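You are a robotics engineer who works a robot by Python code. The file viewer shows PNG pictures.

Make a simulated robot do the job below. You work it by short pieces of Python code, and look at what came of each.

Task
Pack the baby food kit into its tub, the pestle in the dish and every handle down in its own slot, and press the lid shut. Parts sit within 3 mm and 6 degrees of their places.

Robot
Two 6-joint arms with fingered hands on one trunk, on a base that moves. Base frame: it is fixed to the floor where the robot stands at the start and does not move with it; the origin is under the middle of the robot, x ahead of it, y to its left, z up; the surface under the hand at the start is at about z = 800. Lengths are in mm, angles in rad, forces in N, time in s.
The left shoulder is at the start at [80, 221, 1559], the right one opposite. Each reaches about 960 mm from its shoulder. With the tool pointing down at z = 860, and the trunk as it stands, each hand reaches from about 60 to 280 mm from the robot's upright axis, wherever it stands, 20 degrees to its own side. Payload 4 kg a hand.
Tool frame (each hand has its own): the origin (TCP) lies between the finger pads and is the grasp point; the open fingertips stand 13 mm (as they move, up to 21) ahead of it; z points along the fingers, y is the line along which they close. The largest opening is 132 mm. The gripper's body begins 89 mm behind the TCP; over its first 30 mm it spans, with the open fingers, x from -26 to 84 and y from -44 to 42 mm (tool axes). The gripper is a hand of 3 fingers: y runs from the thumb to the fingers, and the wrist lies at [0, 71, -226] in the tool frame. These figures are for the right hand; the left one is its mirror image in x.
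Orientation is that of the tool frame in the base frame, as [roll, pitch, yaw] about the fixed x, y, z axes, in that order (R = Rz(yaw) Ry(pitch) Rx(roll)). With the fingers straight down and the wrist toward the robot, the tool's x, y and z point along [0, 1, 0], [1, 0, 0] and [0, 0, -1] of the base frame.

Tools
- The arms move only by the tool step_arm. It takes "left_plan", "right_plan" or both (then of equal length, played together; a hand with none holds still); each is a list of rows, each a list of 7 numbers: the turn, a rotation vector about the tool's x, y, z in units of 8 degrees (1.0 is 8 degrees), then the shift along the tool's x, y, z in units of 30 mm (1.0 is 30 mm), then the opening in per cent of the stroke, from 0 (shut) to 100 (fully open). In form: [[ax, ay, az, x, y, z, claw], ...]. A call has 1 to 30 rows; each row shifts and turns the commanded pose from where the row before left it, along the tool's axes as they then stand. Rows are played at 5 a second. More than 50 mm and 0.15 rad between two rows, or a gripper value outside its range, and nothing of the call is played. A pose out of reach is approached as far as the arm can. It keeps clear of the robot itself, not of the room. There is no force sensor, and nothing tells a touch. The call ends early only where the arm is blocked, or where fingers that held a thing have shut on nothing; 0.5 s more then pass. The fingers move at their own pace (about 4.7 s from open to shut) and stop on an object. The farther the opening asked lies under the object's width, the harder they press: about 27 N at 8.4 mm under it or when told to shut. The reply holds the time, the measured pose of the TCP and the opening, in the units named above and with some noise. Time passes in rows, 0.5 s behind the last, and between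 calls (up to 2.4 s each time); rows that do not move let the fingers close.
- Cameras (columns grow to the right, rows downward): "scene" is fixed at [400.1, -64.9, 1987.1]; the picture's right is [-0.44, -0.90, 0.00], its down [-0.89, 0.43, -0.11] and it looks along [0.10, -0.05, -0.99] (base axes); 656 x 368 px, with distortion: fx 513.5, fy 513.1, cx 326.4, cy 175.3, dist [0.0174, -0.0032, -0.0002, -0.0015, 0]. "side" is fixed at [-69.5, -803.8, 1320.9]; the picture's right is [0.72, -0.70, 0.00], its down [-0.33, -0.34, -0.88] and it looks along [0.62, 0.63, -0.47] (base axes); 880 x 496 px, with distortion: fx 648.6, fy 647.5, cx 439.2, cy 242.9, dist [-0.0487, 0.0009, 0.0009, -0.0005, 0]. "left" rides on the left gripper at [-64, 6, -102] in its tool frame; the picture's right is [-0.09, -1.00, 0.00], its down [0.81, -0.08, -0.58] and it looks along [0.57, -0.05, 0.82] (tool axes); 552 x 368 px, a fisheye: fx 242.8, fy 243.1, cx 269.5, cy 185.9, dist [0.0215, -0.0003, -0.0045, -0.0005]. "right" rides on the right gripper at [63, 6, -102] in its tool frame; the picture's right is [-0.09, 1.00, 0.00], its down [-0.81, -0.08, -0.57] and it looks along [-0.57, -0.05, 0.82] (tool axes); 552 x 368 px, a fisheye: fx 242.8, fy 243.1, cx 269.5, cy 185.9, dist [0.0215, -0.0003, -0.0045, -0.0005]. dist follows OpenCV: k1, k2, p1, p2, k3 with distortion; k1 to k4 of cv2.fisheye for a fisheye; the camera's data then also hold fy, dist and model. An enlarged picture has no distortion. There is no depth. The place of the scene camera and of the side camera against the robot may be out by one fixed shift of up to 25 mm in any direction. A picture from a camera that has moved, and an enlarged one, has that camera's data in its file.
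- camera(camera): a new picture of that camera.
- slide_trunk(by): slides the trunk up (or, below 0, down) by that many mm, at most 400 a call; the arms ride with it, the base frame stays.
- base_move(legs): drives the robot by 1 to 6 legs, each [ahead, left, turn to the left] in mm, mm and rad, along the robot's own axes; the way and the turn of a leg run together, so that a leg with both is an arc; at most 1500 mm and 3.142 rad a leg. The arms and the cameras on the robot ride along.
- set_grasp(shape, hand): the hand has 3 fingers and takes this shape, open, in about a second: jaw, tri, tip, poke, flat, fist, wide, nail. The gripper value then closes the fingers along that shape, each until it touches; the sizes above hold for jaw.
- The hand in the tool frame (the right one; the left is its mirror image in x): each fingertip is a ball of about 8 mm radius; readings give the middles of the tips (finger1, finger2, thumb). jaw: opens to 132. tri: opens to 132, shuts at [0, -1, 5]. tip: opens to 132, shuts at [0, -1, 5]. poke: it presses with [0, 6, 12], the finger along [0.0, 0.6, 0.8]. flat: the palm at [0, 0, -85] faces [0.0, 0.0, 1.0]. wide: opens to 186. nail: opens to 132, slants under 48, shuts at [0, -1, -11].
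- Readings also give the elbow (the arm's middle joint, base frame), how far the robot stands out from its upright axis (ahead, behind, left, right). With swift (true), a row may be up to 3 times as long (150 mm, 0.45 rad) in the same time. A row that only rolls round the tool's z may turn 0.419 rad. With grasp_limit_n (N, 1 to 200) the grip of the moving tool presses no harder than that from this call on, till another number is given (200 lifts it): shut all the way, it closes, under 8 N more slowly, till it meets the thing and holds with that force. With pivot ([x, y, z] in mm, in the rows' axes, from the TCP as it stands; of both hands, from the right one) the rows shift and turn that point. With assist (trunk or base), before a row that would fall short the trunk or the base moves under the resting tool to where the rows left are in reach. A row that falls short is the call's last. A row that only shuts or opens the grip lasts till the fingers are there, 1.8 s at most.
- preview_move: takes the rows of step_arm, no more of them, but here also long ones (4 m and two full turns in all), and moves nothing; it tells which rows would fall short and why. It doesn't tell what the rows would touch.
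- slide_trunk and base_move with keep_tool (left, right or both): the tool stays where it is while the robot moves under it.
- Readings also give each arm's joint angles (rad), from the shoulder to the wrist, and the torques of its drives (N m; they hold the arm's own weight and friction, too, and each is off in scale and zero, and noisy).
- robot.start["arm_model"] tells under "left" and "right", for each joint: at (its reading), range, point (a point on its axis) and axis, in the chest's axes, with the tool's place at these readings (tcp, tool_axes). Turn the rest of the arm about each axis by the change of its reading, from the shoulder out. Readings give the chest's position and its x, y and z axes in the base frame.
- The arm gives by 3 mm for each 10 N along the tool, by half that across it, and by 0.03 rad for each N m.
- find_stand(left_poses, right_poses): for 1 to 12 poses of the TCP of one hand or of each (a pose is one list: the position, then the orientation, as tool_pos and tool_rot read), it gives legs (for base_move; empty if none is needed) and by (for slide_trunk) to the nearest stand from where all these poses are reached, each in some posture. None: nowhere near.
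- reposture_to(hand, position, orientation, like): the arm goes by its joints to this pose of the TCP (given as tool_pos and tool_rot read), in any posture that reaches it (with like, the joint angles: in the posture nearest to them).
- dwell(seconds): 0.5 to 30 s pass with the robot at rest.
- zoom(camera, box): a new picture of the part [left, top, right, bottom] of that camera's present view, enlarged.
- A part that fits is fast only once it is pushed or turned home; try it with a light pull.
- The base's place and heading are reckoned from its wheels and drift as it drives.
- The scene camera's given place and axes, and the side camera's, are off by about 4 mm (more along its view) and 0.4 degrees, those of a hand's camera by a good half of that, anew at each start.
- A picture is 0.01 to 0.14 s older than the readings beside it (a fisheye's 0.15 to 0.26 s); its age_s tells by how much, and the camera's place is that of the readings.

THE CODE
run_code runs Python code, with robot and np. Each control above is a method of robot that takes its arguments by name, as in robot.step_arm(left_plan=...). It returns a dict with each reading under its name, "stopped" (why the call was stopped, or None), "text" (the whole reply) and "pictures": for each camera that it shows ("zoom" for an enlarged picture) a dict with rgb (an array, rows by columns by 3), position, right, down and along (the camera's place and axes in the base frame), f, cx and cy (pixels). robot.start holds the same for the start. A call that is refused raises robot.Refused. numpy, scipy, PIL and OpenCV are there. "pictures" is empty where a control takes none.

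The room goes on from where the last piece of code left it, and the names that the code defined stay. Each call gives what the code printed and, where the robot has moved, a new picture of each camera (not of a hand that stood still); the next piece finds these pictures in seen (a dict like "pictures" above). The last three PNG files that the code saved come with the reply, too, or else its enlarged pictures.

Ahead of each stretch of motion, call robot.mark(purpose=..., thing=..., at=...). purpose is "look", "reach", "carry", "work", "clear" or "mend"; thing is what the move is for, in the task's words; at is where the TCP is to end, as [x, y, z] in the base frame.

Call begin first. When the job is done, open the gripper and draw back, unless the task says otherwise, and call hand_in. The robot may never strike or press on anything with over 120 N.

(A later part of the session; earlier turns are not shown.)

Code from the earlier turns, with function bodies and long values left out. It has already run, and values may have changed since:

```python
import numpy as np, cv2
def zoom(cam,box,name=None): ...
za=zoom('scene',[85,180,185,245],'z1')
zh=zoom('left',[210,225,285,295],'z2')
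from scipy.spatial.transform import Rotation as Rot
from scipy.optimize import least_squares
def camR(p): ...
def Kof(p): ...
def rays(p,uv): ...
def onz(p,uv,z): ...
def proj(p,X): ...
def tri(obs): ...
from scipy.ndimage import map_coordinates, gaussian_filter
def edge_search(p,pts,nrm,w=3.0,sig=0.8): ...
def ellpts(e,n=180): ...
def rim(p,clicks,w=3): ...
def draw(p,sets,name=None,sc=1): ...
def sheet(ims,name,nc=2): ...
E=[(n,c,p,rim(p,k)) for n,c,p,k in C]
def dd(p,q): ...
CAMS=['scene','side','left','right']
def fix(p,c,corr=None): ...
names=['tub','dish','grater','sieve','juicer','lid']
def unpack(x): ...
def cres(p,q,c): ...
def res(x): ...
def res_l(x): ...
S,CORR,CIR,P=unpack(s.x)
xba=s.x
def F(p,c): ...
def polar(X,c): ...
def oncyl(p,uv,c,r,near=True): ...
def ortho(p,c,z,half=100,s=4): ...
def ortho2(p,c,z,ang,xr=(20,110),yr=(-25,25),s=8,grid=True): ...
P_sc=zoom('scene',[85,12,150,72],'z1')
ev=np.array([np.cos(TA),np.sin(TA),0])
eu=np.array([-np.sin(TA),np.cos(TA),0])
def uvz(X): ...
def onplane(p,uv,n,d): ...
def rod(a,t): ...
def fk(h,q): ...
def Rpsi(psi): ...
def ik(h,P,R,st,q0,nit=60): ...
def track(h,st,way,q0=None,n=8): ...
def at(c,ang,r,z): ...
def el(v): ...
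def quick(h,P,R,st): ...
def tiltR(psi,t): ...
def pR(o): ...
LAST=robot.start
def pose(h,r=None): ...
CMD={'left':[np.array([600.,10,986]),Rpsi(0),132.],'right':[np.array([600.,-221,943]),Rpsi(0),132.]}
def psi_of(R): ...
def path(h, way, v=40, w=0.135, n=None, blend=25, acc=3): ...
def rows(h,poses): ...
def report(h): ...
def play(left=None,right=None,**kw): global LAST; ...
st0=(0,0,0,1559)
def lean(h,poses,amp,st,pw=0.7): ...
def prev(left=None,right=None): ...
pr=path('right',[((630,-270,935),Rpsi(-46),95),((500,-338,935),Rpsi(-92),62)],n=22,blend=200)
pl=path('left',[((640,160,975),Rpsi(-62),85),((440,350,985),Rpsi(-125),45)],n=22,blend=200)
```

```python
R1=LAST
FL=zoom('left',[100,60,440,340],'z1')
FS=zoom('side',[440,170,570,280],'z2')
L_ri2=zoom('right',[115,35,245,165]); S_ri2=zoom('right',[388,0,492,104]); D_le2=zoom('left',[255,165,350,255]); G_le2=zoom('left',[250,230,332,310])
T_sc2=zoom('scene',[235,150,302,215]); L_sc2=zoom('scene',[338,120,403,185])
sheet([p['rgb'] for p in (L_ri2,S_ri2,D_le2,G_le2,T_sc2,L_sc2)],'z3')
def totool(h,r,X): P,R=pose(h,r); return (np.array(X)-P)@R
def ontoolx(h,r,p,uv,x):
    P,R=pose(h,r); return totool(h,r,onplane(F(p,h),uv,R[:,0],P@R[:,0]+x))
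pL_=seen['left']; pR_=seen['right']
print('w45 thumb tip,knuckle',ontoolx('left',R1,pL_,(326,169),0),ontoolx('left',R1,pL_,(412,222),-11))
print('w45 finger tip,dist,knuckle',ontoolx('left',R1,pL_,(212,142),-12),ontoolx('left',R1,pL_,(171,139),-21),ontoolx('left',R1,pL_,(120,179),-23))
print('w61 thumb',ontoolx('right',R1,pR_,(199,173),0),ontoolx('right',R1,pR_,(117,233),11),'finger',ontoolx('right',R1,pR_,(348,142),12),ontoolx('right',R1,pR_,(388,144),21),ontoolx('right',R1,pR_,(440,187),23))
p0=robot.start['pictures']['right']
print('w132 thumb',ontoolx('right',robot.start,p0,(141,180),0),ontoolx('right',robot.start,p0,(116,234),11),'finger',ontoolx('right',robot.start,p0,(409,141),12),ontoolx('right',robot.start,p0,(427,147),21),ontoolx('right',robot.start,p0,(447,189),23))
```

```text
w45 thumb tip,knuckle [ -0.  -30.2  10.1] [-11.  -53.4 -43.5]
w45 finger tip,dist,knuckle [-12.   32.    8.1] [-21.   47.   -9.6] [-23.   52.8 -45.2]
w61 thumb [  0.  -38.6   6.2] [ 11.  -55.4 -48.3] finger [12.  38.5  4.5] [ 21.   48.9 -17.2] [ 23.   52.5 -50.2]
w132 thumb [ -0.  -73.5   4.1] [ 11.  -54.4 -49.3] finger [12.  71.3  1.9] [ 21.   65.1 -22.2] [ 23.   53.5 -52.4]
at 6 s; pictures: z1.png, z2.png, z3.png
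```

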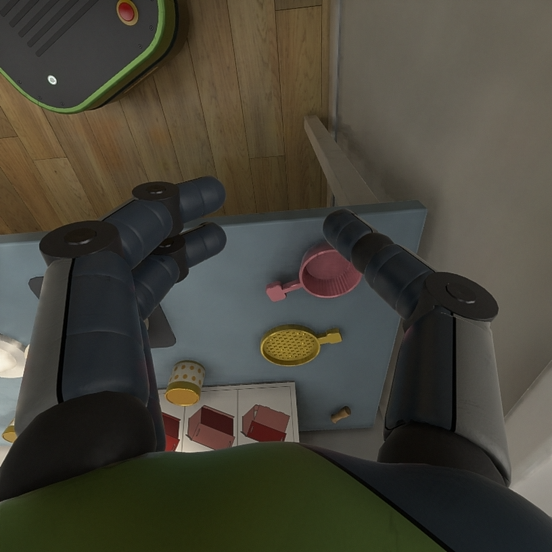

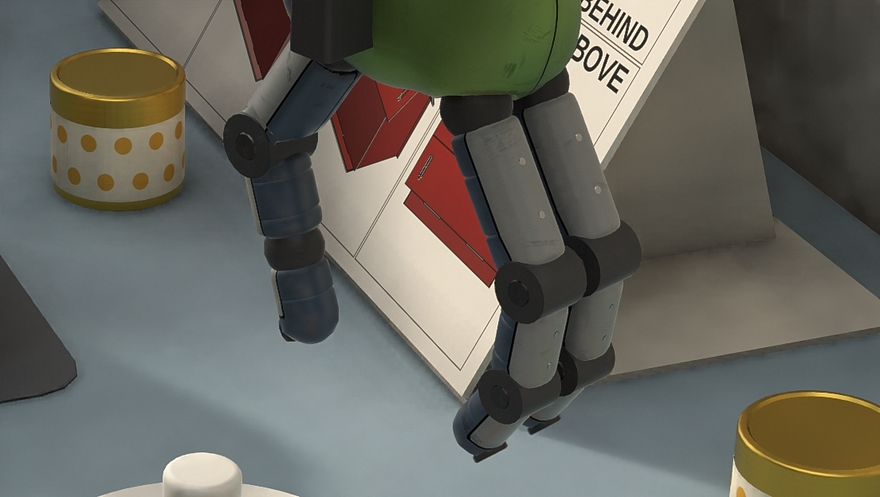

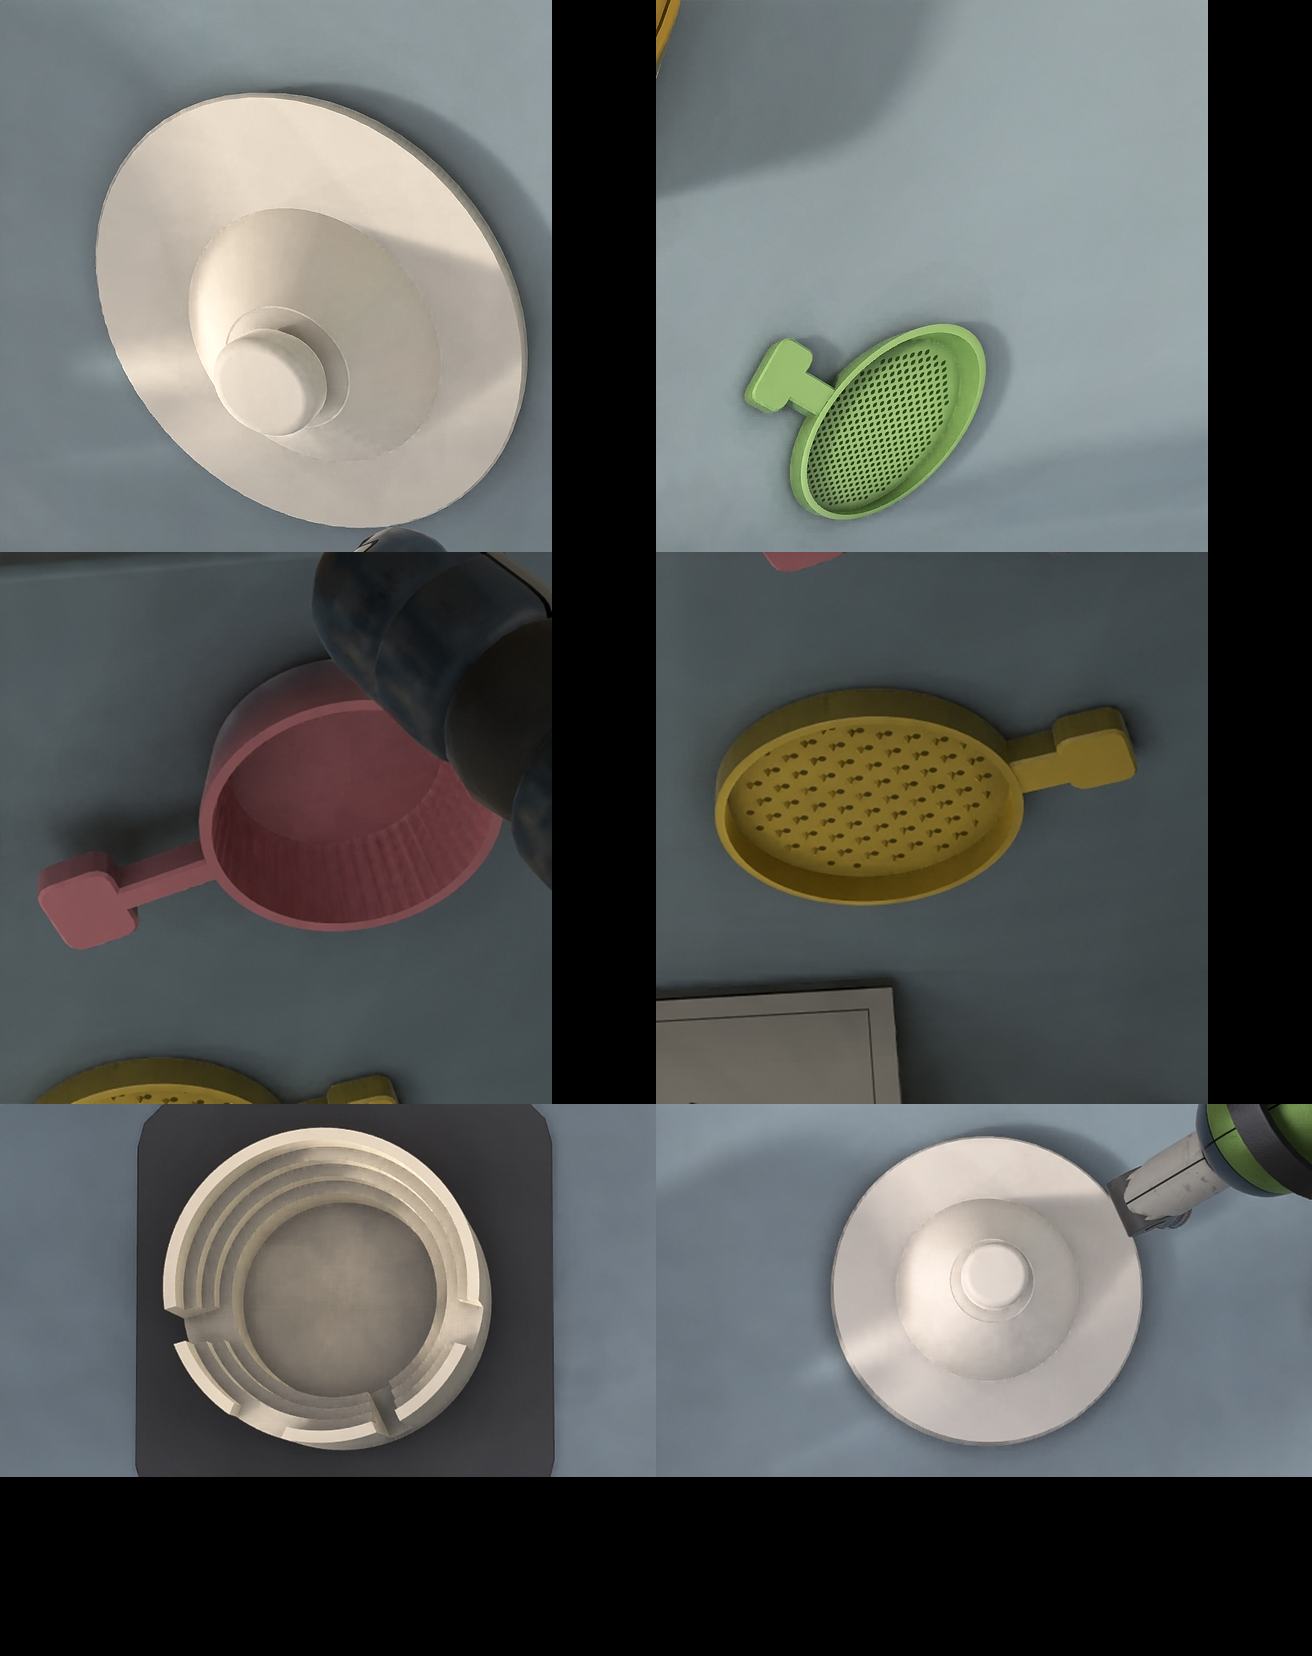

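```python
for p in (L_ri2,S_ri2,seen['right'],D_le2,G_le2,seen['left']): print(p['position'],np.round(p['along'],4).tolist(),p['f'])
def circ(c,n=180,a0=0,a1=360,R=None):
    t=np.radians(np.linspace(a0,a1,n,endpoint=False)); X=np.c_[np.cos(t),np.sin(t),0*t]*c[3]
    if R is not None: X=X@R.T
    return X+np.array(c[:3])
def autorim(p,cam,c,search=14):
    pts=proj(F(p,cam),circ(c)); tg=np.roll(pts,-1,0)-np.roll(pts,1,0); nr=np.c_[tg[:,1],-tg[:,0]]; nr/=np.linalg.norm(nr,axis=1)[:,None]
    if ((pts-pts.mean(0))*nr).sum()<0: nr=-nr
    g=gaussian_filter(p['rgb'].astype(float).mean(2),1.0); gy,gx=np.gradient(g); best=(-1e9,)
    for dx in range(-search,search+1):
        for dy in range(-search,search+1):
            q=pts+[dx,dy]; v=-(map_coordinates(gx,q.T[::-1],order=1)*nr[:,0]+map_coordinates(gy,q.T[::-1],order=1)*nr[:,1])
            s=np.tanh(v/3).sum()
            if s>best[0]: best=(s,dx,dy)
    print(cam,best)
    return rim(p,pts+best[1:],2.5)
E2=[(n,c,p,autorim(p,c,CIR[n])) for n,c,p in [('lid','right',L_ri2),('sieve','right',S_ri2),('dish','left',D_le2),('grater','left',G_le2),('tub','scene',T_sc2)]]
for n,c,p,q in E2:
    s=least_squares(lambda x:cres(F(p,c),q,np.r_[x[:2],CIR[n][2],x[2]]),CIR[n][[0,1,3]],loss='soft_l1',f_scale=.2); print(n,c,len(q),s.x-CIR[n][[0,1,3]])
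sheet([dd(p,q) for n,c,p,q in E2],'z1',3)
```

```text
[ 560.9 -346.4 1039.3] [-0.5706, 0.0734, -0.818] 727.8
[ 560.9 -346.4 1039.3] [-0.5706, 0.0734, -0.818] 312.7
[ 560.9 -346.4 1039.3] [-0.5706, 0.0734, -0.818] 242.8
[ 382.2  380.2 1088.2] [0.4986, -0.2786, -0.8208] 1332.7
[ 382.2  380.2 1088.2] [0.4986, -0.2786, -0.8208] 1430.8
[ 382.2  380.2 1088.2] [0.4986, -0.2786, -0.8208] 242.8
right (np.float64(179.8166438010356), 3, 5)
right (np.float64(174.40709388743676), 0, 3)
left (np.float64(93.1158786369497), 6, -14)
left (np.float64(169.55396382156664), 6, -11)
scene (np.float64(161.60465617116768), -2, -1)
lid right 156 [-1.8 -0.6  0.3]
sieve right 180 [-1.5 -1.   0.1]
dish left 120 [-4.4  4.  -0.1]
grater left 180 [-4.3  4.4 -0. ]
tub scene 160 [ 0.3  0.2 -0.2]
at 6 s; pictures: z1.png
```

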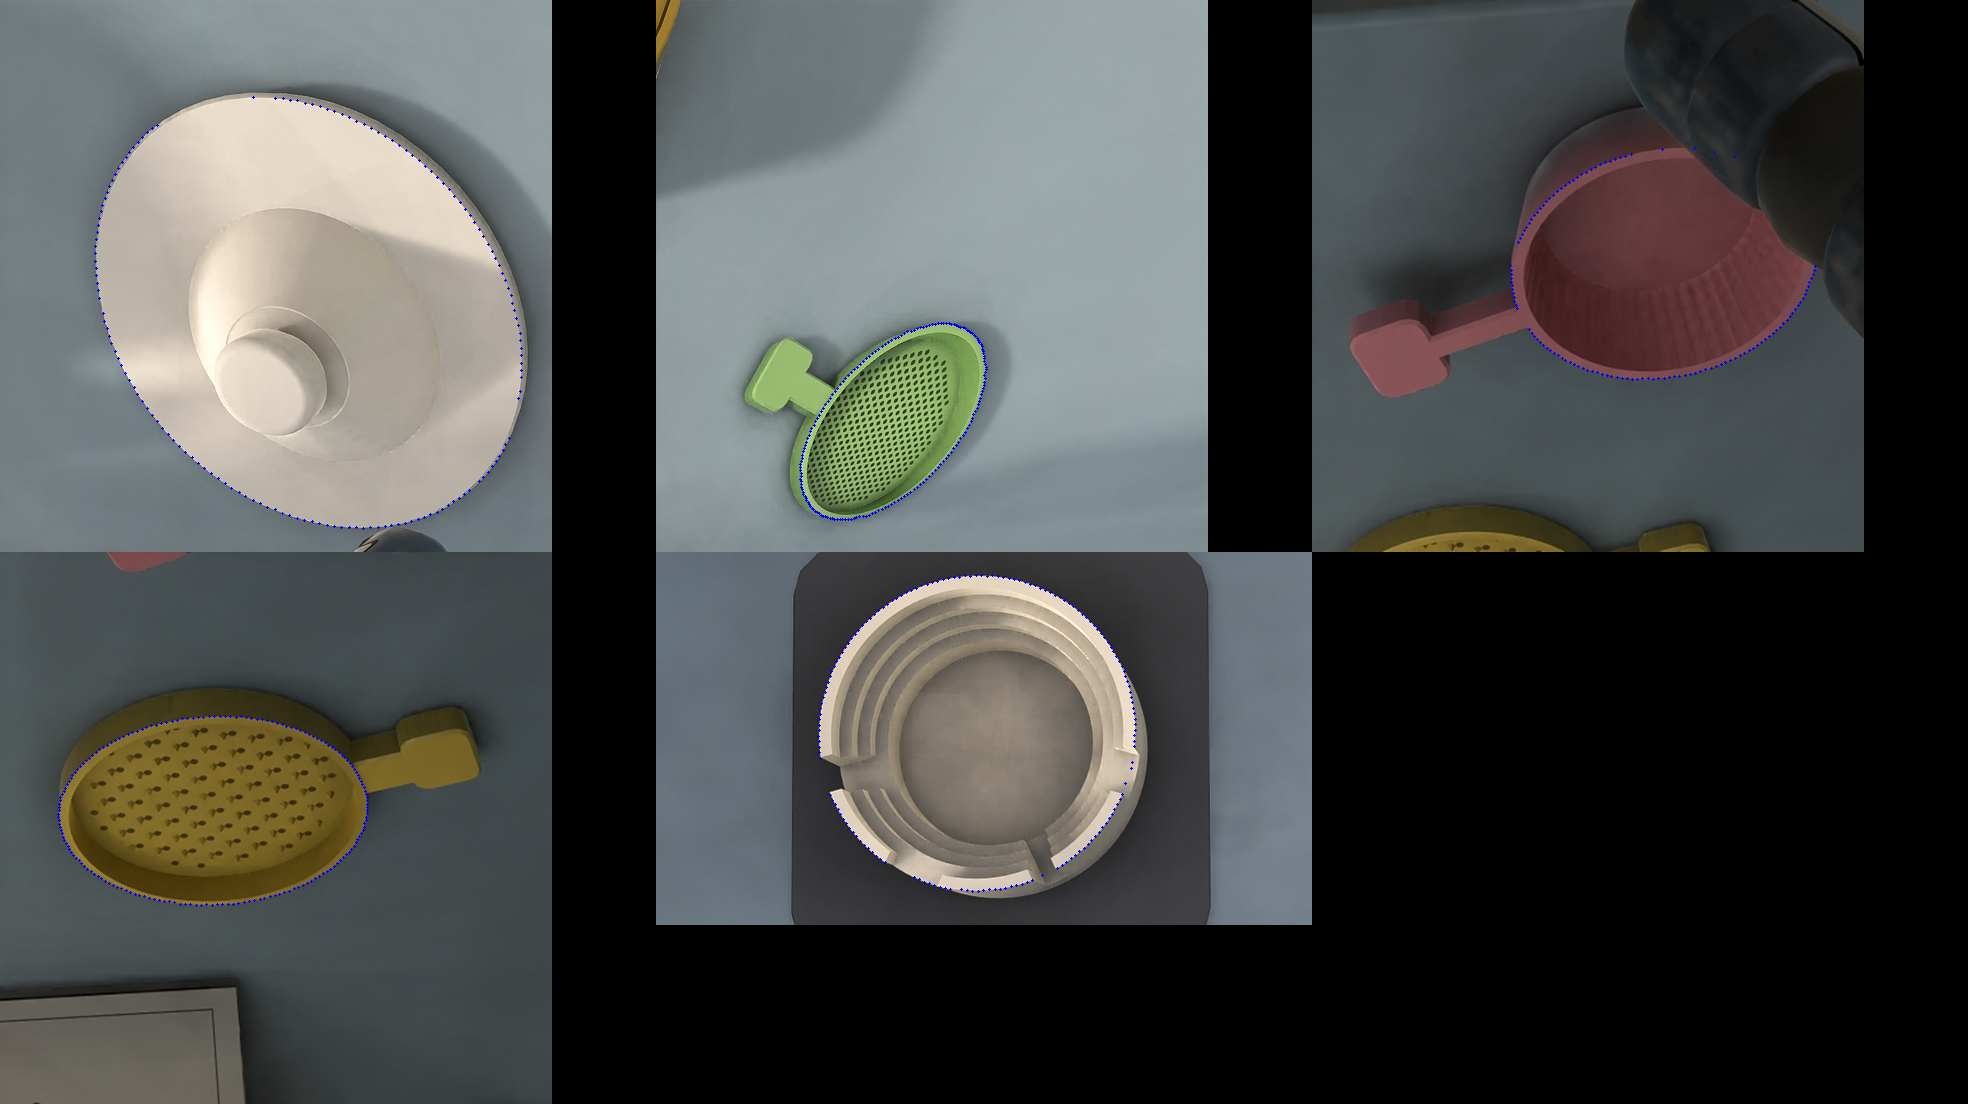

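```python
E=E[1:]+E2
s=least_squares(res_l,xba,x_scale='jac'); s=least_squares(res,s.x,x_scale='jac')
S,CORR,CIR,P=unpack(s.x); xba=s.x; tub=CIR['tub']
cov=np.linalg.inv(s.jac.T@s.jac); sd=np.sqrt(np.diag(cov))
print(s.cost,S)
for i,c in enumerate(CAMS): print(c,s.x[3+6*i:6+6*i],np.round(np.degrees(s.x[6+6*i:9+6*i]),2).tolist(),sd[3+6*i:6+6*i])
for i,n in enumerate(names): print(n,CIR[n],sd[27+4*i:31+4*i])
print([(n,c,float(round(np.sqrt((cres(fix(p,c),q,CIR[n])**2).mean()),2))) for n,c,p,q in E])
r=robot.camera(camera='left'); print(r.keys(), r['pictures']['left']['position'], r.get('left_tool_pos'))
P_le=zoom('left',[300,298,342,340],'z1')
```

```text
104.69657075749771 [-6.5 -9.7 11.5]
scene [-0.9  0.1  1.7] [-0.23, -0.13, -0.5] [2.1 1.9 2.4]
side [ 0.4 -0.3 -3.9] [0.15, 0.17, -0.01] [1.9 2.1 2.5]
left [ 0.1  1.6 -2.1] [0.05, 0.11, 0.21] [0.3 0.7 1.1]
right [-1.4 -2.1  1.4] [-0.17, 0.14, -0.18] [0.4 0.7 1.1]
tub [542.4  -0.4 884.2  60.1] [0.2 0.2 1.3 0.1]
dish [614.1 330.8 828.5  39.2] [0.1 0.1 1.3 0. ]
grater [743.9 206.1 810.9  49.4] [0.1 0.1 1.3 0.1]
sieve [ 544.2 -545.8  810.    44.4] [0.4 0.6 1.3 0.1]
juicer [ 388.9 -432.8  809.9   54.5] [0.4 0.4 1.3 0.1]
lid [ 511.5 -242.7  806.7   62.8] [0.1 0.1 1.3 0.1]
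[('tub', 'side', 0.09), ('tub', 'left', 0.13), ('dish', 'scene', 0.13), ('dish', 'side', 0.09), ('dish', 'left', 0.07), ('grater', 'scene', 0.09), ('grater', 'side', 0.23), ('grater', 'left', 0.17), ('sieve', 'scene', 0.11), ('sieve', 'side', 0.08), ('sieve', 'right', 0.08), ('juicer', 'scene', 0.11), ('juicer', 'side', 0.07), ('lid', 'side', 0.09), ('lid', 'right', 0.16), ('lid', 'right', 0.3), ('sieve', 'right', 0.12), ('dish', 'left', 0.13), ('grater', 'left', 0.09), ('tub', 'scene', 0.15)]
dict_keys(['stopped', 'text', 'taken', 'pictures']) [ 382.2  380.2 1088.2] None
at 6 s; pictures: z1.png
```

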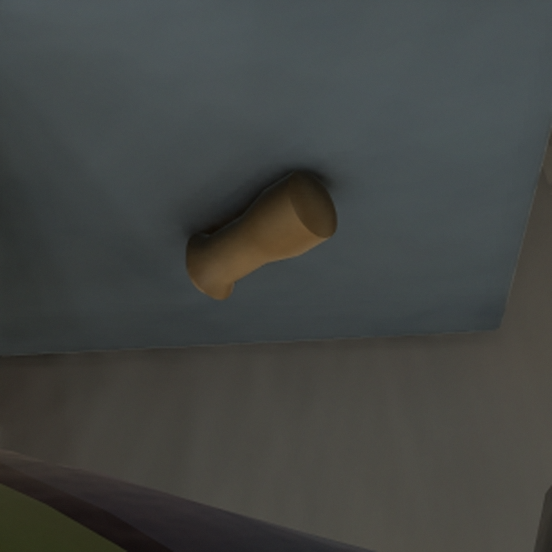

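```python
robot.mark(purpose='reach',thing='pestle',at=[1007,186,815])
def resync(r0,r1,dz=0):
    a=np.array(r0['robot x, y, heading']); b=np.array(r1['robot x, y, heading']); Rb=rod([0,0,1],b[2]-a[2])
    for h in CMD:
        CMD[h][0]=Rb@(CMD[h][0]-[a[0],a[1],0])+[b[0],b[1],dz]; CMD[h][1]=Rb@CMD[h][1]
r0=LAST
LAST=robot.base_move(legs=[[245,90,-0.434]]); print(LAST['stopped']); resync(r0,LAST)
if not LAST['stopped']:
    r0=LAST; LAST=robot.slide_trunk(by=-55); resync(r0,LAST,-55)
print(LAST['text']); report('left'); report('right')
```

```text
None
time_s: 10.1
left_tool_pos: [806.4, 168.1, 931.7]
left_tool_rot: [3.14, 0.003, -1.038]
left_gripper_width: 45.4
left_shape: jaw
left_fingertips: [[-11.4, 29.7, 5.1], [11.8, 30.2, 5.6], [0.0, -30.9, 3.3]]
left_joint angles: [0.223, -0.148, 0.0, 1.918, -0.473, -1.251, -2.374]
left_joint torques: [0.85, 6.96, -0.75, 7.58, -0.51, 0.1, 0.04]
left_elbow: [408.9, 202.2, 1128.5]
right_tool_pos: [574.3, -481.2, 883.2]
right_tool_rot: [3.141, 0.0, -0.463]
right_gripper_width: 61.4
right_shape: jaw
right_fingertips: [[12.3, 39.1, 5.0], [-11.7, 38.9, 5.2], [-0.1, -40.4, 3.8]]
right_joint angles: [0.426, 0.201, 0.0, 1.379, 0.663, -1.827, 1.267]
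right_joint torques: [0.82, 11.72, 0.52, 4.06, 0.6, -0.24, -0.03]
right_elbow: [319.2, -286.8, 1145.5]
trunk travel left (down, up): [-756.0, 84.0]
robot x, y, heading: [261.1, 32.4, -0.428]
stands out: [587.0, 290.0, 414.0, 472.0]
chest position: [263.4, 31.6, 1504.6]
chest axes: [[0.9089, -0.4171, -0.0016], [0.4171, 0.9089, 0.0002], [0.0014, -0.0008, 1.0]]
left pos [806.4 168.1 931.7] psi -149.47 dP [-2.2 -1.7  1.7] dR [0.1, 0.17, -0.06] w 45.4 [[-11.4, 29.7, 5.1], [11.8, 30.2, 5.6], [0.0, -30.9, 3.3]] 
  q [0.223, -0.148, 0.0, 1.918, -0.473, -1.251, -2.374] tq [0.85, 6.96, -0.75, 7.58, -0.51, 0.1, 0.04]
right pos [ 574.3 -481.2  883.2] psi -116.53 dP [-4.7  0.3  3.2] dR [-0.03, 0.02, -0.12] w 61.4 [[12.3, 39.1, 5.0], [-11.7, 38.9, 5.2], [-0.1, -40.4, 3.8]] 
  q [0.426, 0.201, 0.0, 1.379, 0.663, -1.827, 1.267] tq [0.82, 11.72, 0.52, 4.06, 0.6, -0.24, -0.03]
at 10 s; pictures: scene, right, left, side
```

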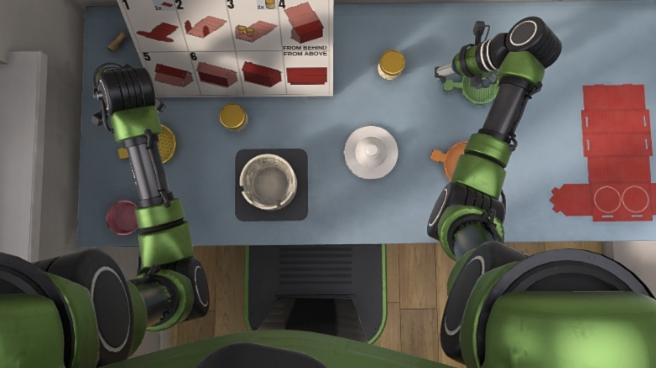

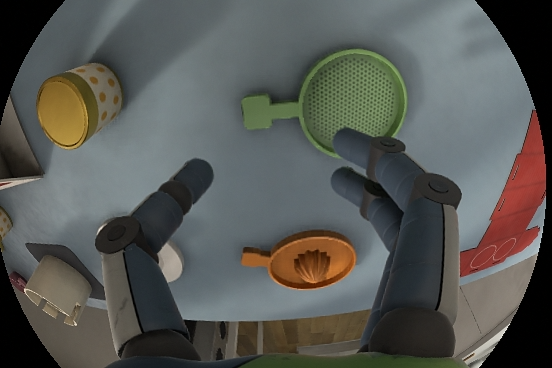

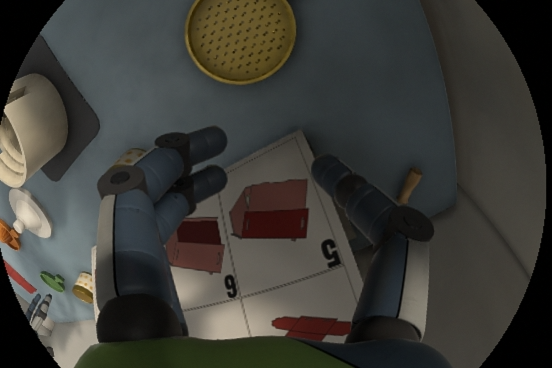

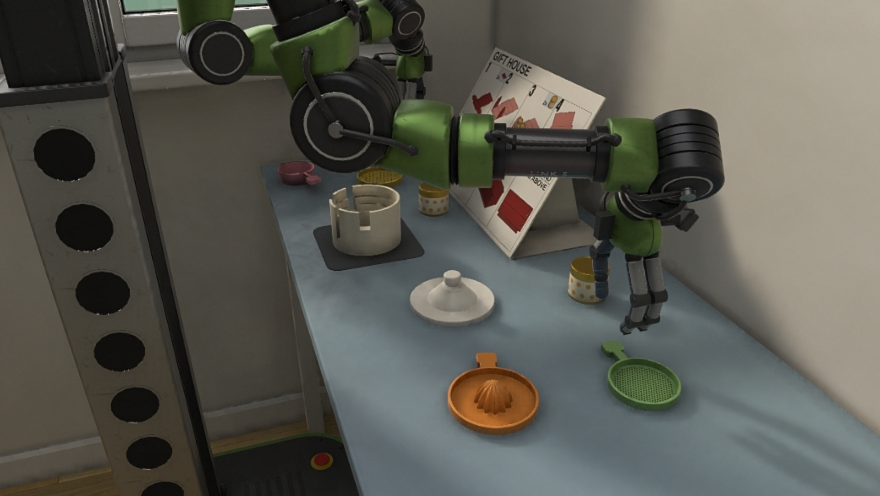

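```python
R2=LAST
S_ri3=zoom('right',[232,35,412,170]); J_ri3=zoom('right',[236,205,362,315]); G_le3=zoom('left',[178,0,304,92]); P_le3=zoom('left',[385,158,435,208])
def autorim(p,cam,c,search=30):
    pts=proj(F(p,cam),circ(c)); tg=np.roll(pts,-1,0)-np.roll(pts,1,0); nr=np.c_[tg[:,1],-tg[:,0]]; nr/=np.linalg.norm(nr,axis=1)[:,None]
    if ((pts-pts.mean(0))*nr).sum()<0: nr=-nr
    g=gaussian_filter(p['rgb'].astype(float).max(2),1.3); gy,gx=np.gradient(g); best=(-1e9,)
    for dx in range(-search,search+1):
        for dy in range(-search,search+1):
            q=pts+[dx,dy]; v=-(map_coordinates(gx,q.T[::-1],order=1)*nr[:,0]+map_coordinates(gy,q.T[::-1],order=1)*nr[:,1])
            s=np.tanh(v/3).sum()
            if s>best[0]: best=(s,dx,dy)
    return rim(p,pts+best[1:],2.5)
E3=[(n,c,p,autorim(p,c,CIR[n])) for n,c,p in [('sieve','right',S_ri3),('juicer','right',J_ri3),('grater','left',G_le3)]]
for n,c,p,q in E3:
    s=least_squares(lambda x:cres(F(p,c),q,np.r_[x[:2],CIR[n][2],x[2]]),CIR[n][[0,1,3]],loss='soft_l1',f_scale=.2); print(n,c,len(q),np.round(s.x-CIR[n][[0,1,3]],2).tolist())
sheet([dd(p,q) for n,c,p,q in E3]+[P_le3['rgb']],'z1',2)
print(tri([(F(P_sc,'scene'),(284,234)),(F(P_le,'left'),(312,206))]), onz(F(P_sc,'scene'),[(284,234),(368,134)],808))
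```

```text
sieve right 77 [7.64, 3.03, -0.33]
juicer right 77 [7.74, 0.86, 0.61]
grater left 135 [1.63, 2.94, -0.27]
(array([997.8, 209.2, 808.2]), [0.0, 0.0]) [[ 997.9  209.3  808. ]
 [1020.7  164.6  808. ]]
at 10 s; pictures: z1.png
```

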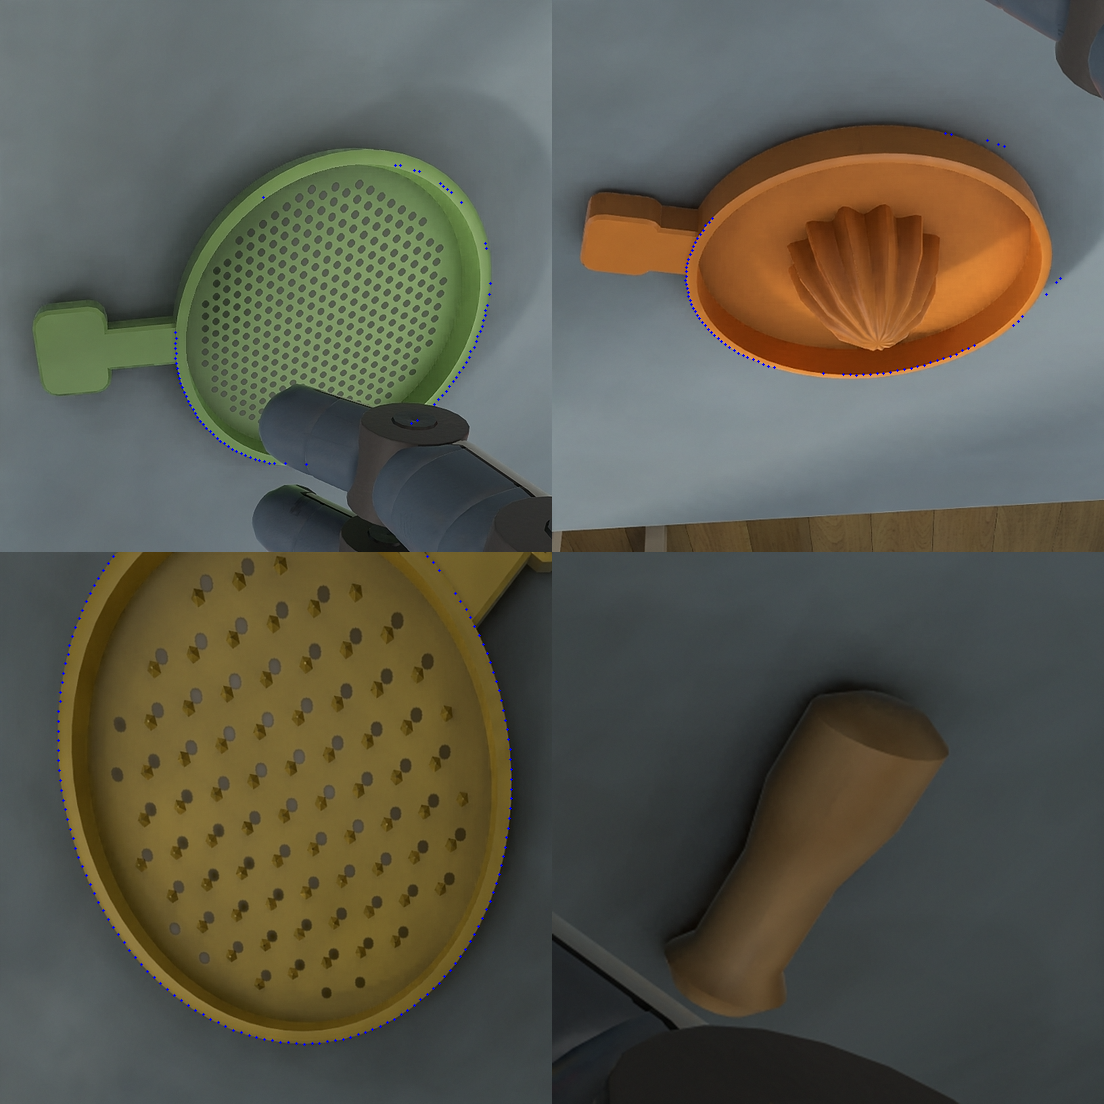

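```python
def arc(r,z,a0=0,a1=360,step=2.0):
    t=np.radians(np.arange(a0,a1,step)); return np.c_[r*np.cos(t),r*np.sin(t),0*t+z,-np.sin(t),np.cos(t),0*t]
def seg(a,b,step=1.0):
    a=np.array(a,float); b=np.array(b,float); L=np.linalg.norm(b-a); t=np.linspace(0,1,max(2,int(L/step)))[:,None]
    return np.c_[a+(b-a)*t,np.tile((b-a)/L,(len(t),1))]
def xR(x): return Rot.from_rotvec(np.radians([x[4],x[5],0])).as_matrix()@rod([0,0,1],np.radians(x[3]))
def mproj(p,M,x):
    R=xR(x); X=M[:,:3]@R.T+x[:3]; a=proj(p,X); b=proj(p,X+0.1*M[:,3:]@R.T); t=b-a; t/=np.linalg.norm(t,axis=1)[:,None]
    return a,np.c_[t[:,1],-t[:,0]]
def grads(p,sig):
    im=p['rgb'].astype(float)
    return [(gaussian_filter(im[...,c],sig,order=(0,1)),gaussian_filter(im[...,c],sig,order=(1,0))) for c in range(3)]
def gmag(G,q,nr):
    c=[q[...,1],q[...,0]]
    return np.sqrt(sum((map_coordinates(gx,c,order=1)*nr[...,0]+map_coordinates(gy,c,order=1)*nr[...,1])**2 for gx,gy in G))
def mfit(ps,Ms,x,free=(0,1),coarse=0,wins=(4,3,2,2),verbose=True):
    x=np.array(x,float); free=list(free)
    if not isinstance(Ms,list): Ms=[Ms]*len(ps)
    if coarse:
        Gs=[grads(p,1.5) for p in ps]; best=(-1,)
        for dx in np.arange(-coarse,coarse+.01,.5):
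            for dy in np.arange(-coarse,coarse+.01,.5):
                y=x+[dx,dy,0,0,0,0]; s=sum(np.tanh(gmag(G,*mproj(p,M,y))/6).sum() for p,G,M in zip(ps,Gs,Ms))
                if s>best[0]: best=(s,y)
        x=best[1]
    Gs=[grads(p,0.9) for p in ps]
    for w in wins:
        obs=[]
        for p,G,M in zip(ps,Gs,Ms):
            a,nr=mproj(p,M,x); s=np.arange(-w,w+.01,.2); Q=a[:,None]+s[None,:,None]*nr[:,None]
            g=gmag(G,Q,nr[:,None]); gw=g*np.exp(-.5*(s/w)**2*.5); i=gw.argmax(1); q=Q[np.arange(len(a)),i]; H,W=p['rgb'].shape[:2]
            gt=gmag(G,q,nr[:,::-1]*[1,-1])
            ok=(i>0)&(i<len(s)-1)&(g.max(1)>2.0)&(gt<.5*g.max(1))&(q[:,0]>3)&(q[:,0]<W-4)&(q[:,1]>3)&(q[:,1]<H-4)
            obs.append((p,M[ok],q[ok],nr[ok]))
        def f(v):
            y=x.copy(); y[free]=v
            return np.concatenate([((mproj(p,M,y)[0]-q)*nr).sum(1) for p,M,q,nr in obs if len(M)])
        s=least_squares(f,x[free],loss='cauchy',f_scale=.6); x[free]=s.x
    if verbose: print('fit',np.round(x,2).tolist(),'n',[len(o[1]) for o in obs],'mad px',np.median(abs(s.fun)).round(2))
    return x
def show(p,items,sc=1):
    im=cv2.resize(np.ascontiguousarray(p['rgb']),None,fx=sc,fy=sc,interpolation=cv2.INTER_CUBIC); cols=[(0,0,255),(255,0,0),(0,255,255),(255,0,255)]
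    for k,(M,x) in enumerate(items):
        for u,v in mproj(p,M,np.array(x,float))[0]:
            if abs(u)<4000 and abs(v)<4000: cv2.circle(im,(int(round(((u+.5)*sc-.5)*8)),int(round(((v+.5)*sc-.5)*8))),6,cols[k%4],-1,cv2.LINE_AA,3)
    return im
RAD={'dish':39.2,'sieve':44.3,'grater':49.3,'juicer':54.4}
def ringM(n): return np.r_[arc(RAD[n],0),arc(RAD[n]-3,0)]
HA={'dish':-94.7,'sieve':63.3,'grater':80.3,'juicer':47.9}
XP={}; ims=[]
for n,c,p in [('sieve','right',S_ri3),('juicer','right',J_ri3),('grater','left',G_le3)]:
    x=mfit([F(p,c)],ringM(n),np.r_[CIR[n][:3],HA[n],0,0],coarse=10); print(n,x[:3]-CIR[n][:3]); XP[n]=x
    y=mfit([F(p,c)],ringM(n),x,free=(0,1,2)); mfit([F(p,c)],ringM(n),y,free=(0,1,2,4,5))
    ims.append(show(F(p,c),[(ringM(n),y)]))
sheet(ims,'z1',3)
print(onz(F(P_le3,'left'),[(323,174)],808.2))
```

```text
fit [552.53, -543.26, 810.04, 63.3, 0.0, 0.0] n [294] mad px 0.4
sieve [8.4 2.6 0. ]
fit [552.69, -543.06, 810.87, 63.3, 0.0, 0.0] n [294] mad px 0.2
fit [552.71, -543.06, 810.9, 63.3, 0.12, 0.0] n [293] mad px 0.2
fit [395.1, -430.84, 809.87, 47.9, 0.0, 0.0] n [358] mad px 0.8
juicer [6.2 1.9 0. ]
fit [396.41, -431.25, 810.93, 47.9, 0.0, 0.0] n [359] mad px 0.42
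fit [396.29, -431.22, 810.83, 47.9, 0.12, 0.09] n [359] mad px 0.41
fit [745.43, 209.12, 810.94, 80.3, 0.0, 0.0] n [286] mad px 0.41
grater [1.5 3.1 0. ]
fit [745.44, 208.95, 810.18, 80.3, 0.0, 0.0] n [288] mad px 0.2
fit [745.45, 208.93, 810.17, 80.3, 0.08, 0.08] n [288] mad px 0.2
[997.6 214.4 808.2]
at 10 s; pictures: z1.png
```

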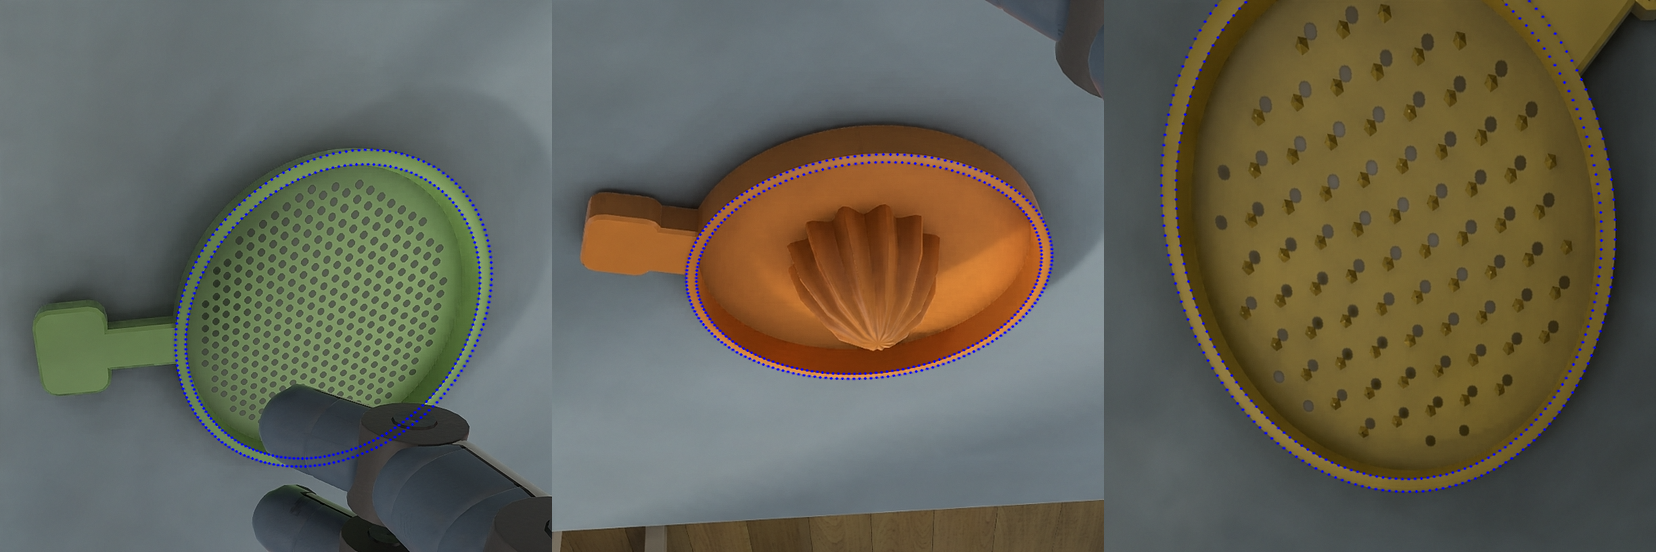

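```python
A_=np.array([CIR['sieve'][:2],CIR['juicer'][:2],CIR['grater'][:2],[997.8,209.2]]); B_=np.array([[552.6,-543.1],[396,-431.1],[745.4,209],[998.3,214.4]])
def T2(v,X): X=np.array(X,float); return X@rod([0,0,1],v[2])[:2,:2].T+v[:2]
dr=least_squares(lambda v:(T2(v,A_)-B_).ravel(),[0,0,0]); DR=dr.x; print(DR,np.degrees(DR[2]),dr.fun)
def F(p,c):
    q=fix(p,c)
    if c in('scene','side'):
        Rb=rod([0,0,1],DR[2]); q['position']=Rb@q['position']+[DR[0],DR[1],0]
        for k in('right','down','along'): q[k]=Rb@q[k]
    return q
dA=np.degrees(DR[2])
XP={n:np.r_[T2(DR,CIR[n][:2]),CIR[n][2],HA.get(n,0)+dA,0,0] for n in names}
XP['tub'][3]=180.3+dA
for n in XP: print(n,XP[n])
ph,pk=onz(F(P_sc,'scene'),[(284,234),(368,134)],808); print(ph,pk); pa=np.degrees(np.arctan2(*(pk-ph)[1::-1])); print(pa)
sheet([ortho2(F(P_sc,'scene'),ph,808,pa,(-10,60),(-20,20),10),ortho2(F(P_le3,'left'),ph,808,pa,(-10,60),(-20,20),10)],'z1')
# dish inside
xd=np.r_[CIR['dish'][:3],0,0,0]
for p,c,k in [(za,'scene',[(215,217),(287,145),(285,289),(236,166),(236,268)]),(D_le2,'left',[(330,290),(260,270),(400,268),(230,215)]),(zh,'left',[(280,341),(200,318),(360,325)])]:
    print([ (z,np.linalg.norm(onz(fix(p,c),k,z)[:,:2]-xd[:2],axis=1).round(1).tolist()) for z in (800.5,802.5)])
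ST=(261.1,32.4,-0.428,1504.6)
```

```text
[ 3.2 -2.5  0. ] 0.48698140367078785 [-0.6 -0.6 -0.3 -0.9 -0.   0.8  0.9  0.7]
tub [545.6   1.6 884.2 180.8   0.    0. ]
dish [614.5 333.5 828.5 -94.2   0.    0. ]
grater [745.4 209.8 810.9  80.8   0.    0. ]
sieve [ 552.  -543.7  810.    63.8    0.     0. ]
juicer [ 395.7 -432.   809.9   48.4    0.     0. ]
lid [ 516.7 -240.8  806.7    0.5    0.     0. ]
[999.3 215.2 808. ] [1022.4  170.7  808. ]
-62.523709501849304
[(800.5, [30.1, 29.1, 29.0, 30.4, 29.2]), (802.5, [29.2, 29.0, 29.0, 29.8, 28.6])]
[(800.5, [31.6, 30.0, 31.8, 28.5]), (802.5, [29.7, 28.9, 30.1, 28.7])]
[(800.5, [33.8, 32.5, 34.7]), (802.5, [30.9, 30.2, 32.7])]
at 10 s; pictures: z1.png
```

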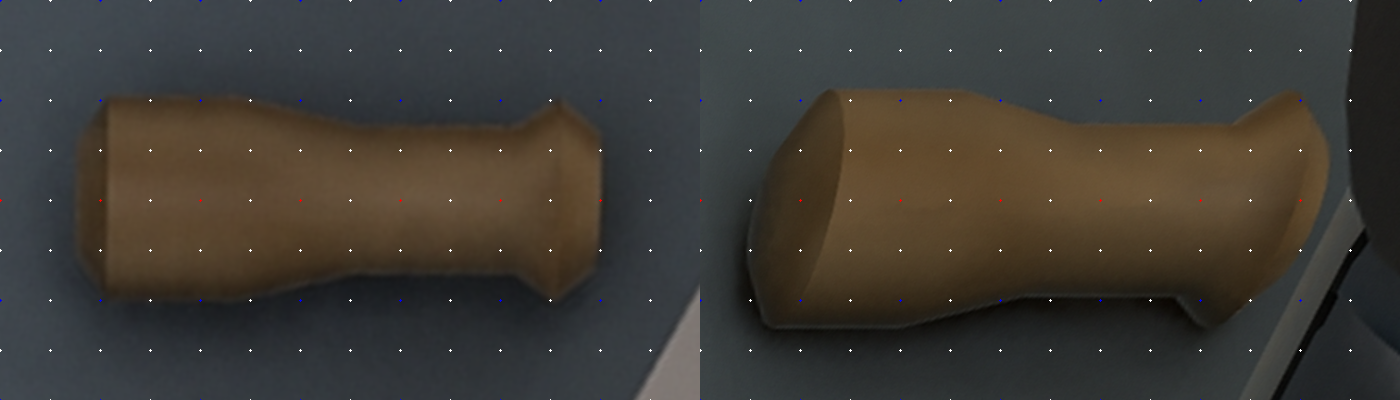

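```python
for h in CMD: P_,R_=pose(h); CMD[h][0]=P_; CMD[h][1]=R_
def UV(u,v,z): return u*eu+v*ev+np.array([0,0,z])
print('sign corner',uvz(onz(F(robot.start['pictures']['scene'],'scene'),(155,97),799)))
pc=at(ph,pa,25.5,809.3); Rp=tiltR(pa-90,6); Pg=pc-Rp@[0,0,5]; print(Pg,uvz(Pg))
pl=path('left',[(UV(597,728,852),Rp,42),(Pg+[0,0,32],Rp,40)],v=32,blend=35)
print([round(float(quick('left',P,R,ST)[0]),2) for P,R,g in pl])
if prev(pl):
    robot.mark(purpose='reach',thing='pestle',at=Pg.tolist()); play(pl)
    P4=zoom('left',[215,110,325,220])
    sheet([P4['rgb'],ortho2(F(P4,'left'),ph,808.5,pa,(-10,60),(-20,20),10)],'z1')
```

```text
sign corner [511.3 702.6 799. ]
[1010.9  193.   814.3] [602.1 834.6 814.3]
[0.78, 0.84, 0.93, 1.02, 1.1, 1.1, 0.87, 0.65, 0.49, 0.41]
10 every row is in reach
left fingertips at the last pose, as now bent (base frame): [[980.0, 189.0, 840.0], [991.0, 168.0, 843.0], [1040.0, 207.0, 842.0]]
left pos [1011.2  191.8  845. ] psi -152.61 dP [ 0.3 -1.2 -1.3] dR [0.03, -0.09, -0.09] w 40.5 [[-11.9, 27.9, 4.4], [12.4, 27.8, 5.5], [-0.1, -28.9, 3.7]] 
  q [0.393, 0.394, 0.0, 0.988, -0.368, -0.749, -2.4] tq [1.21, 16.33, -0.9, 6.96, -0.37, 0.11, 0.1]
t 12.6 chest [267.2, 31.8, 1503.6] [261.1, 32.4, -0.428]
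at 13 s; pictures: scene, left, side, z1.png
```

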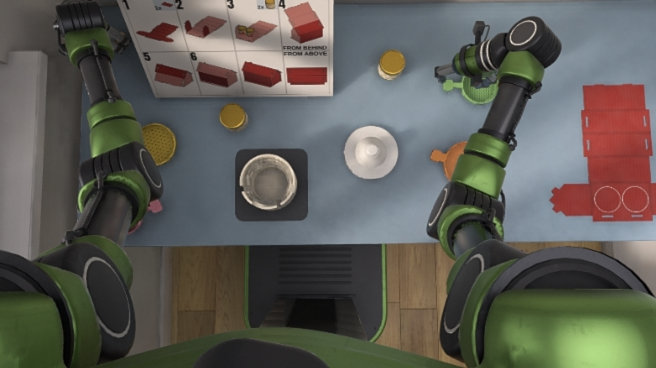

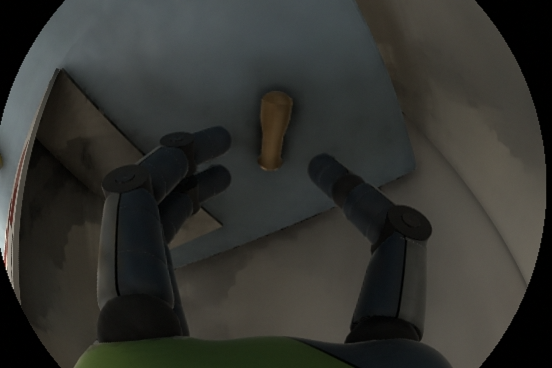

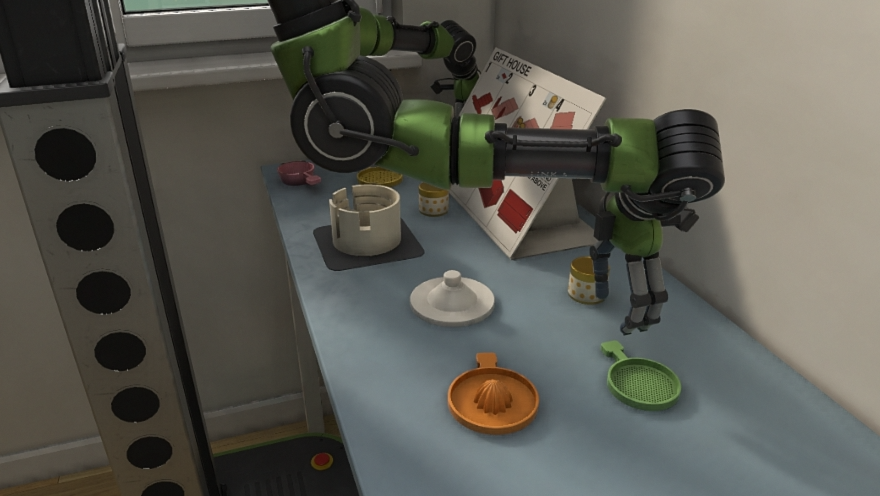

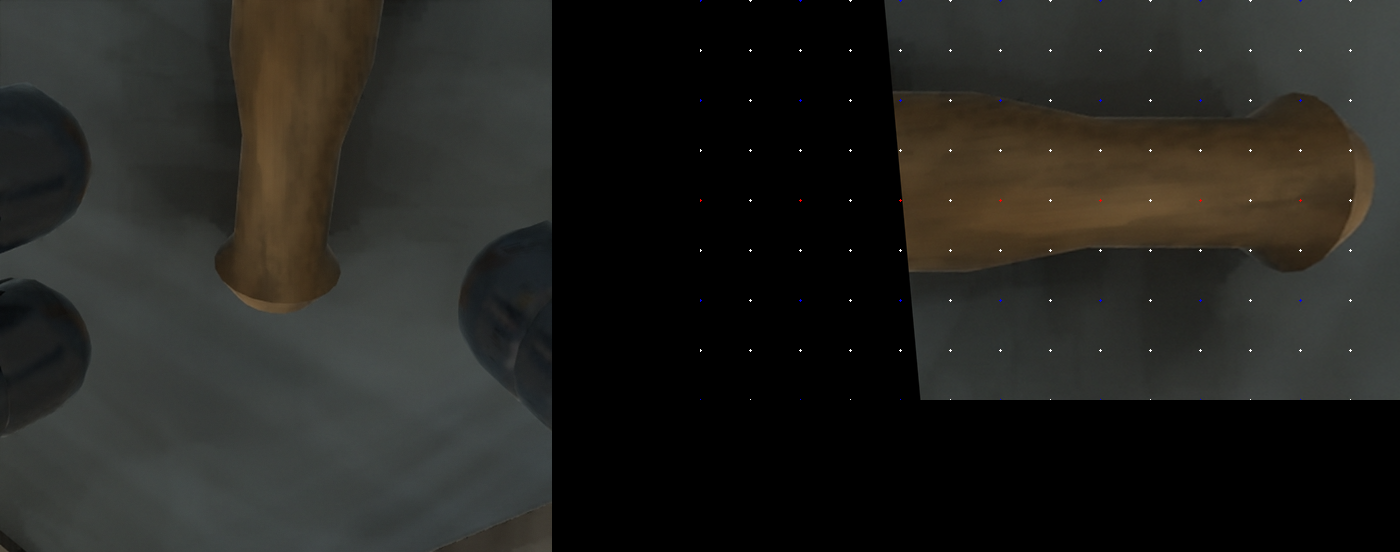

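```python
ph2=at(at(ph,pa,3.2,0),pa+90,1.8,807.5)
pc=at(ph2,pa,25.0,809.5); Pg=pc-Rp@[0,0,4.7]
err=pose('left')[0]-CMD['left'][0]
robot.mark(purpose='reach',thing='pestle',at=Pg.tolist())
pl=path('left',[(Pg-err,Rp,30)],v=12,acc=2)
pl+=[(Pg-err,Rp,0)]
play(pl,grasp_limit_n=12)
P5=zoom('left',[200,95,345,240],'z1')
```

```text
left pos [1014.3  191.8  816.6] psi -152.61 dP [ 0.9 -0.9  1.2] dR [-0.07, -0.14, -0.09] w 14.4 [[-11.4, 15.0, 5.1], [12.7, 14.8, 5.2], [0.7, -13.9, 2.6]] 
  q [0.394, 0.45, 0.0, 0.806, -0.428, -0.632, -2.321] tq [1.38, 15.56, -1.15, 6.24, -0.42, -0.02, 0.08]
t 15.4 chest [266.8, 31.7, 1503.6] [261.2, 32.4, -0.428]
at 15 s; pictures: scene, left, side, z1.png
```

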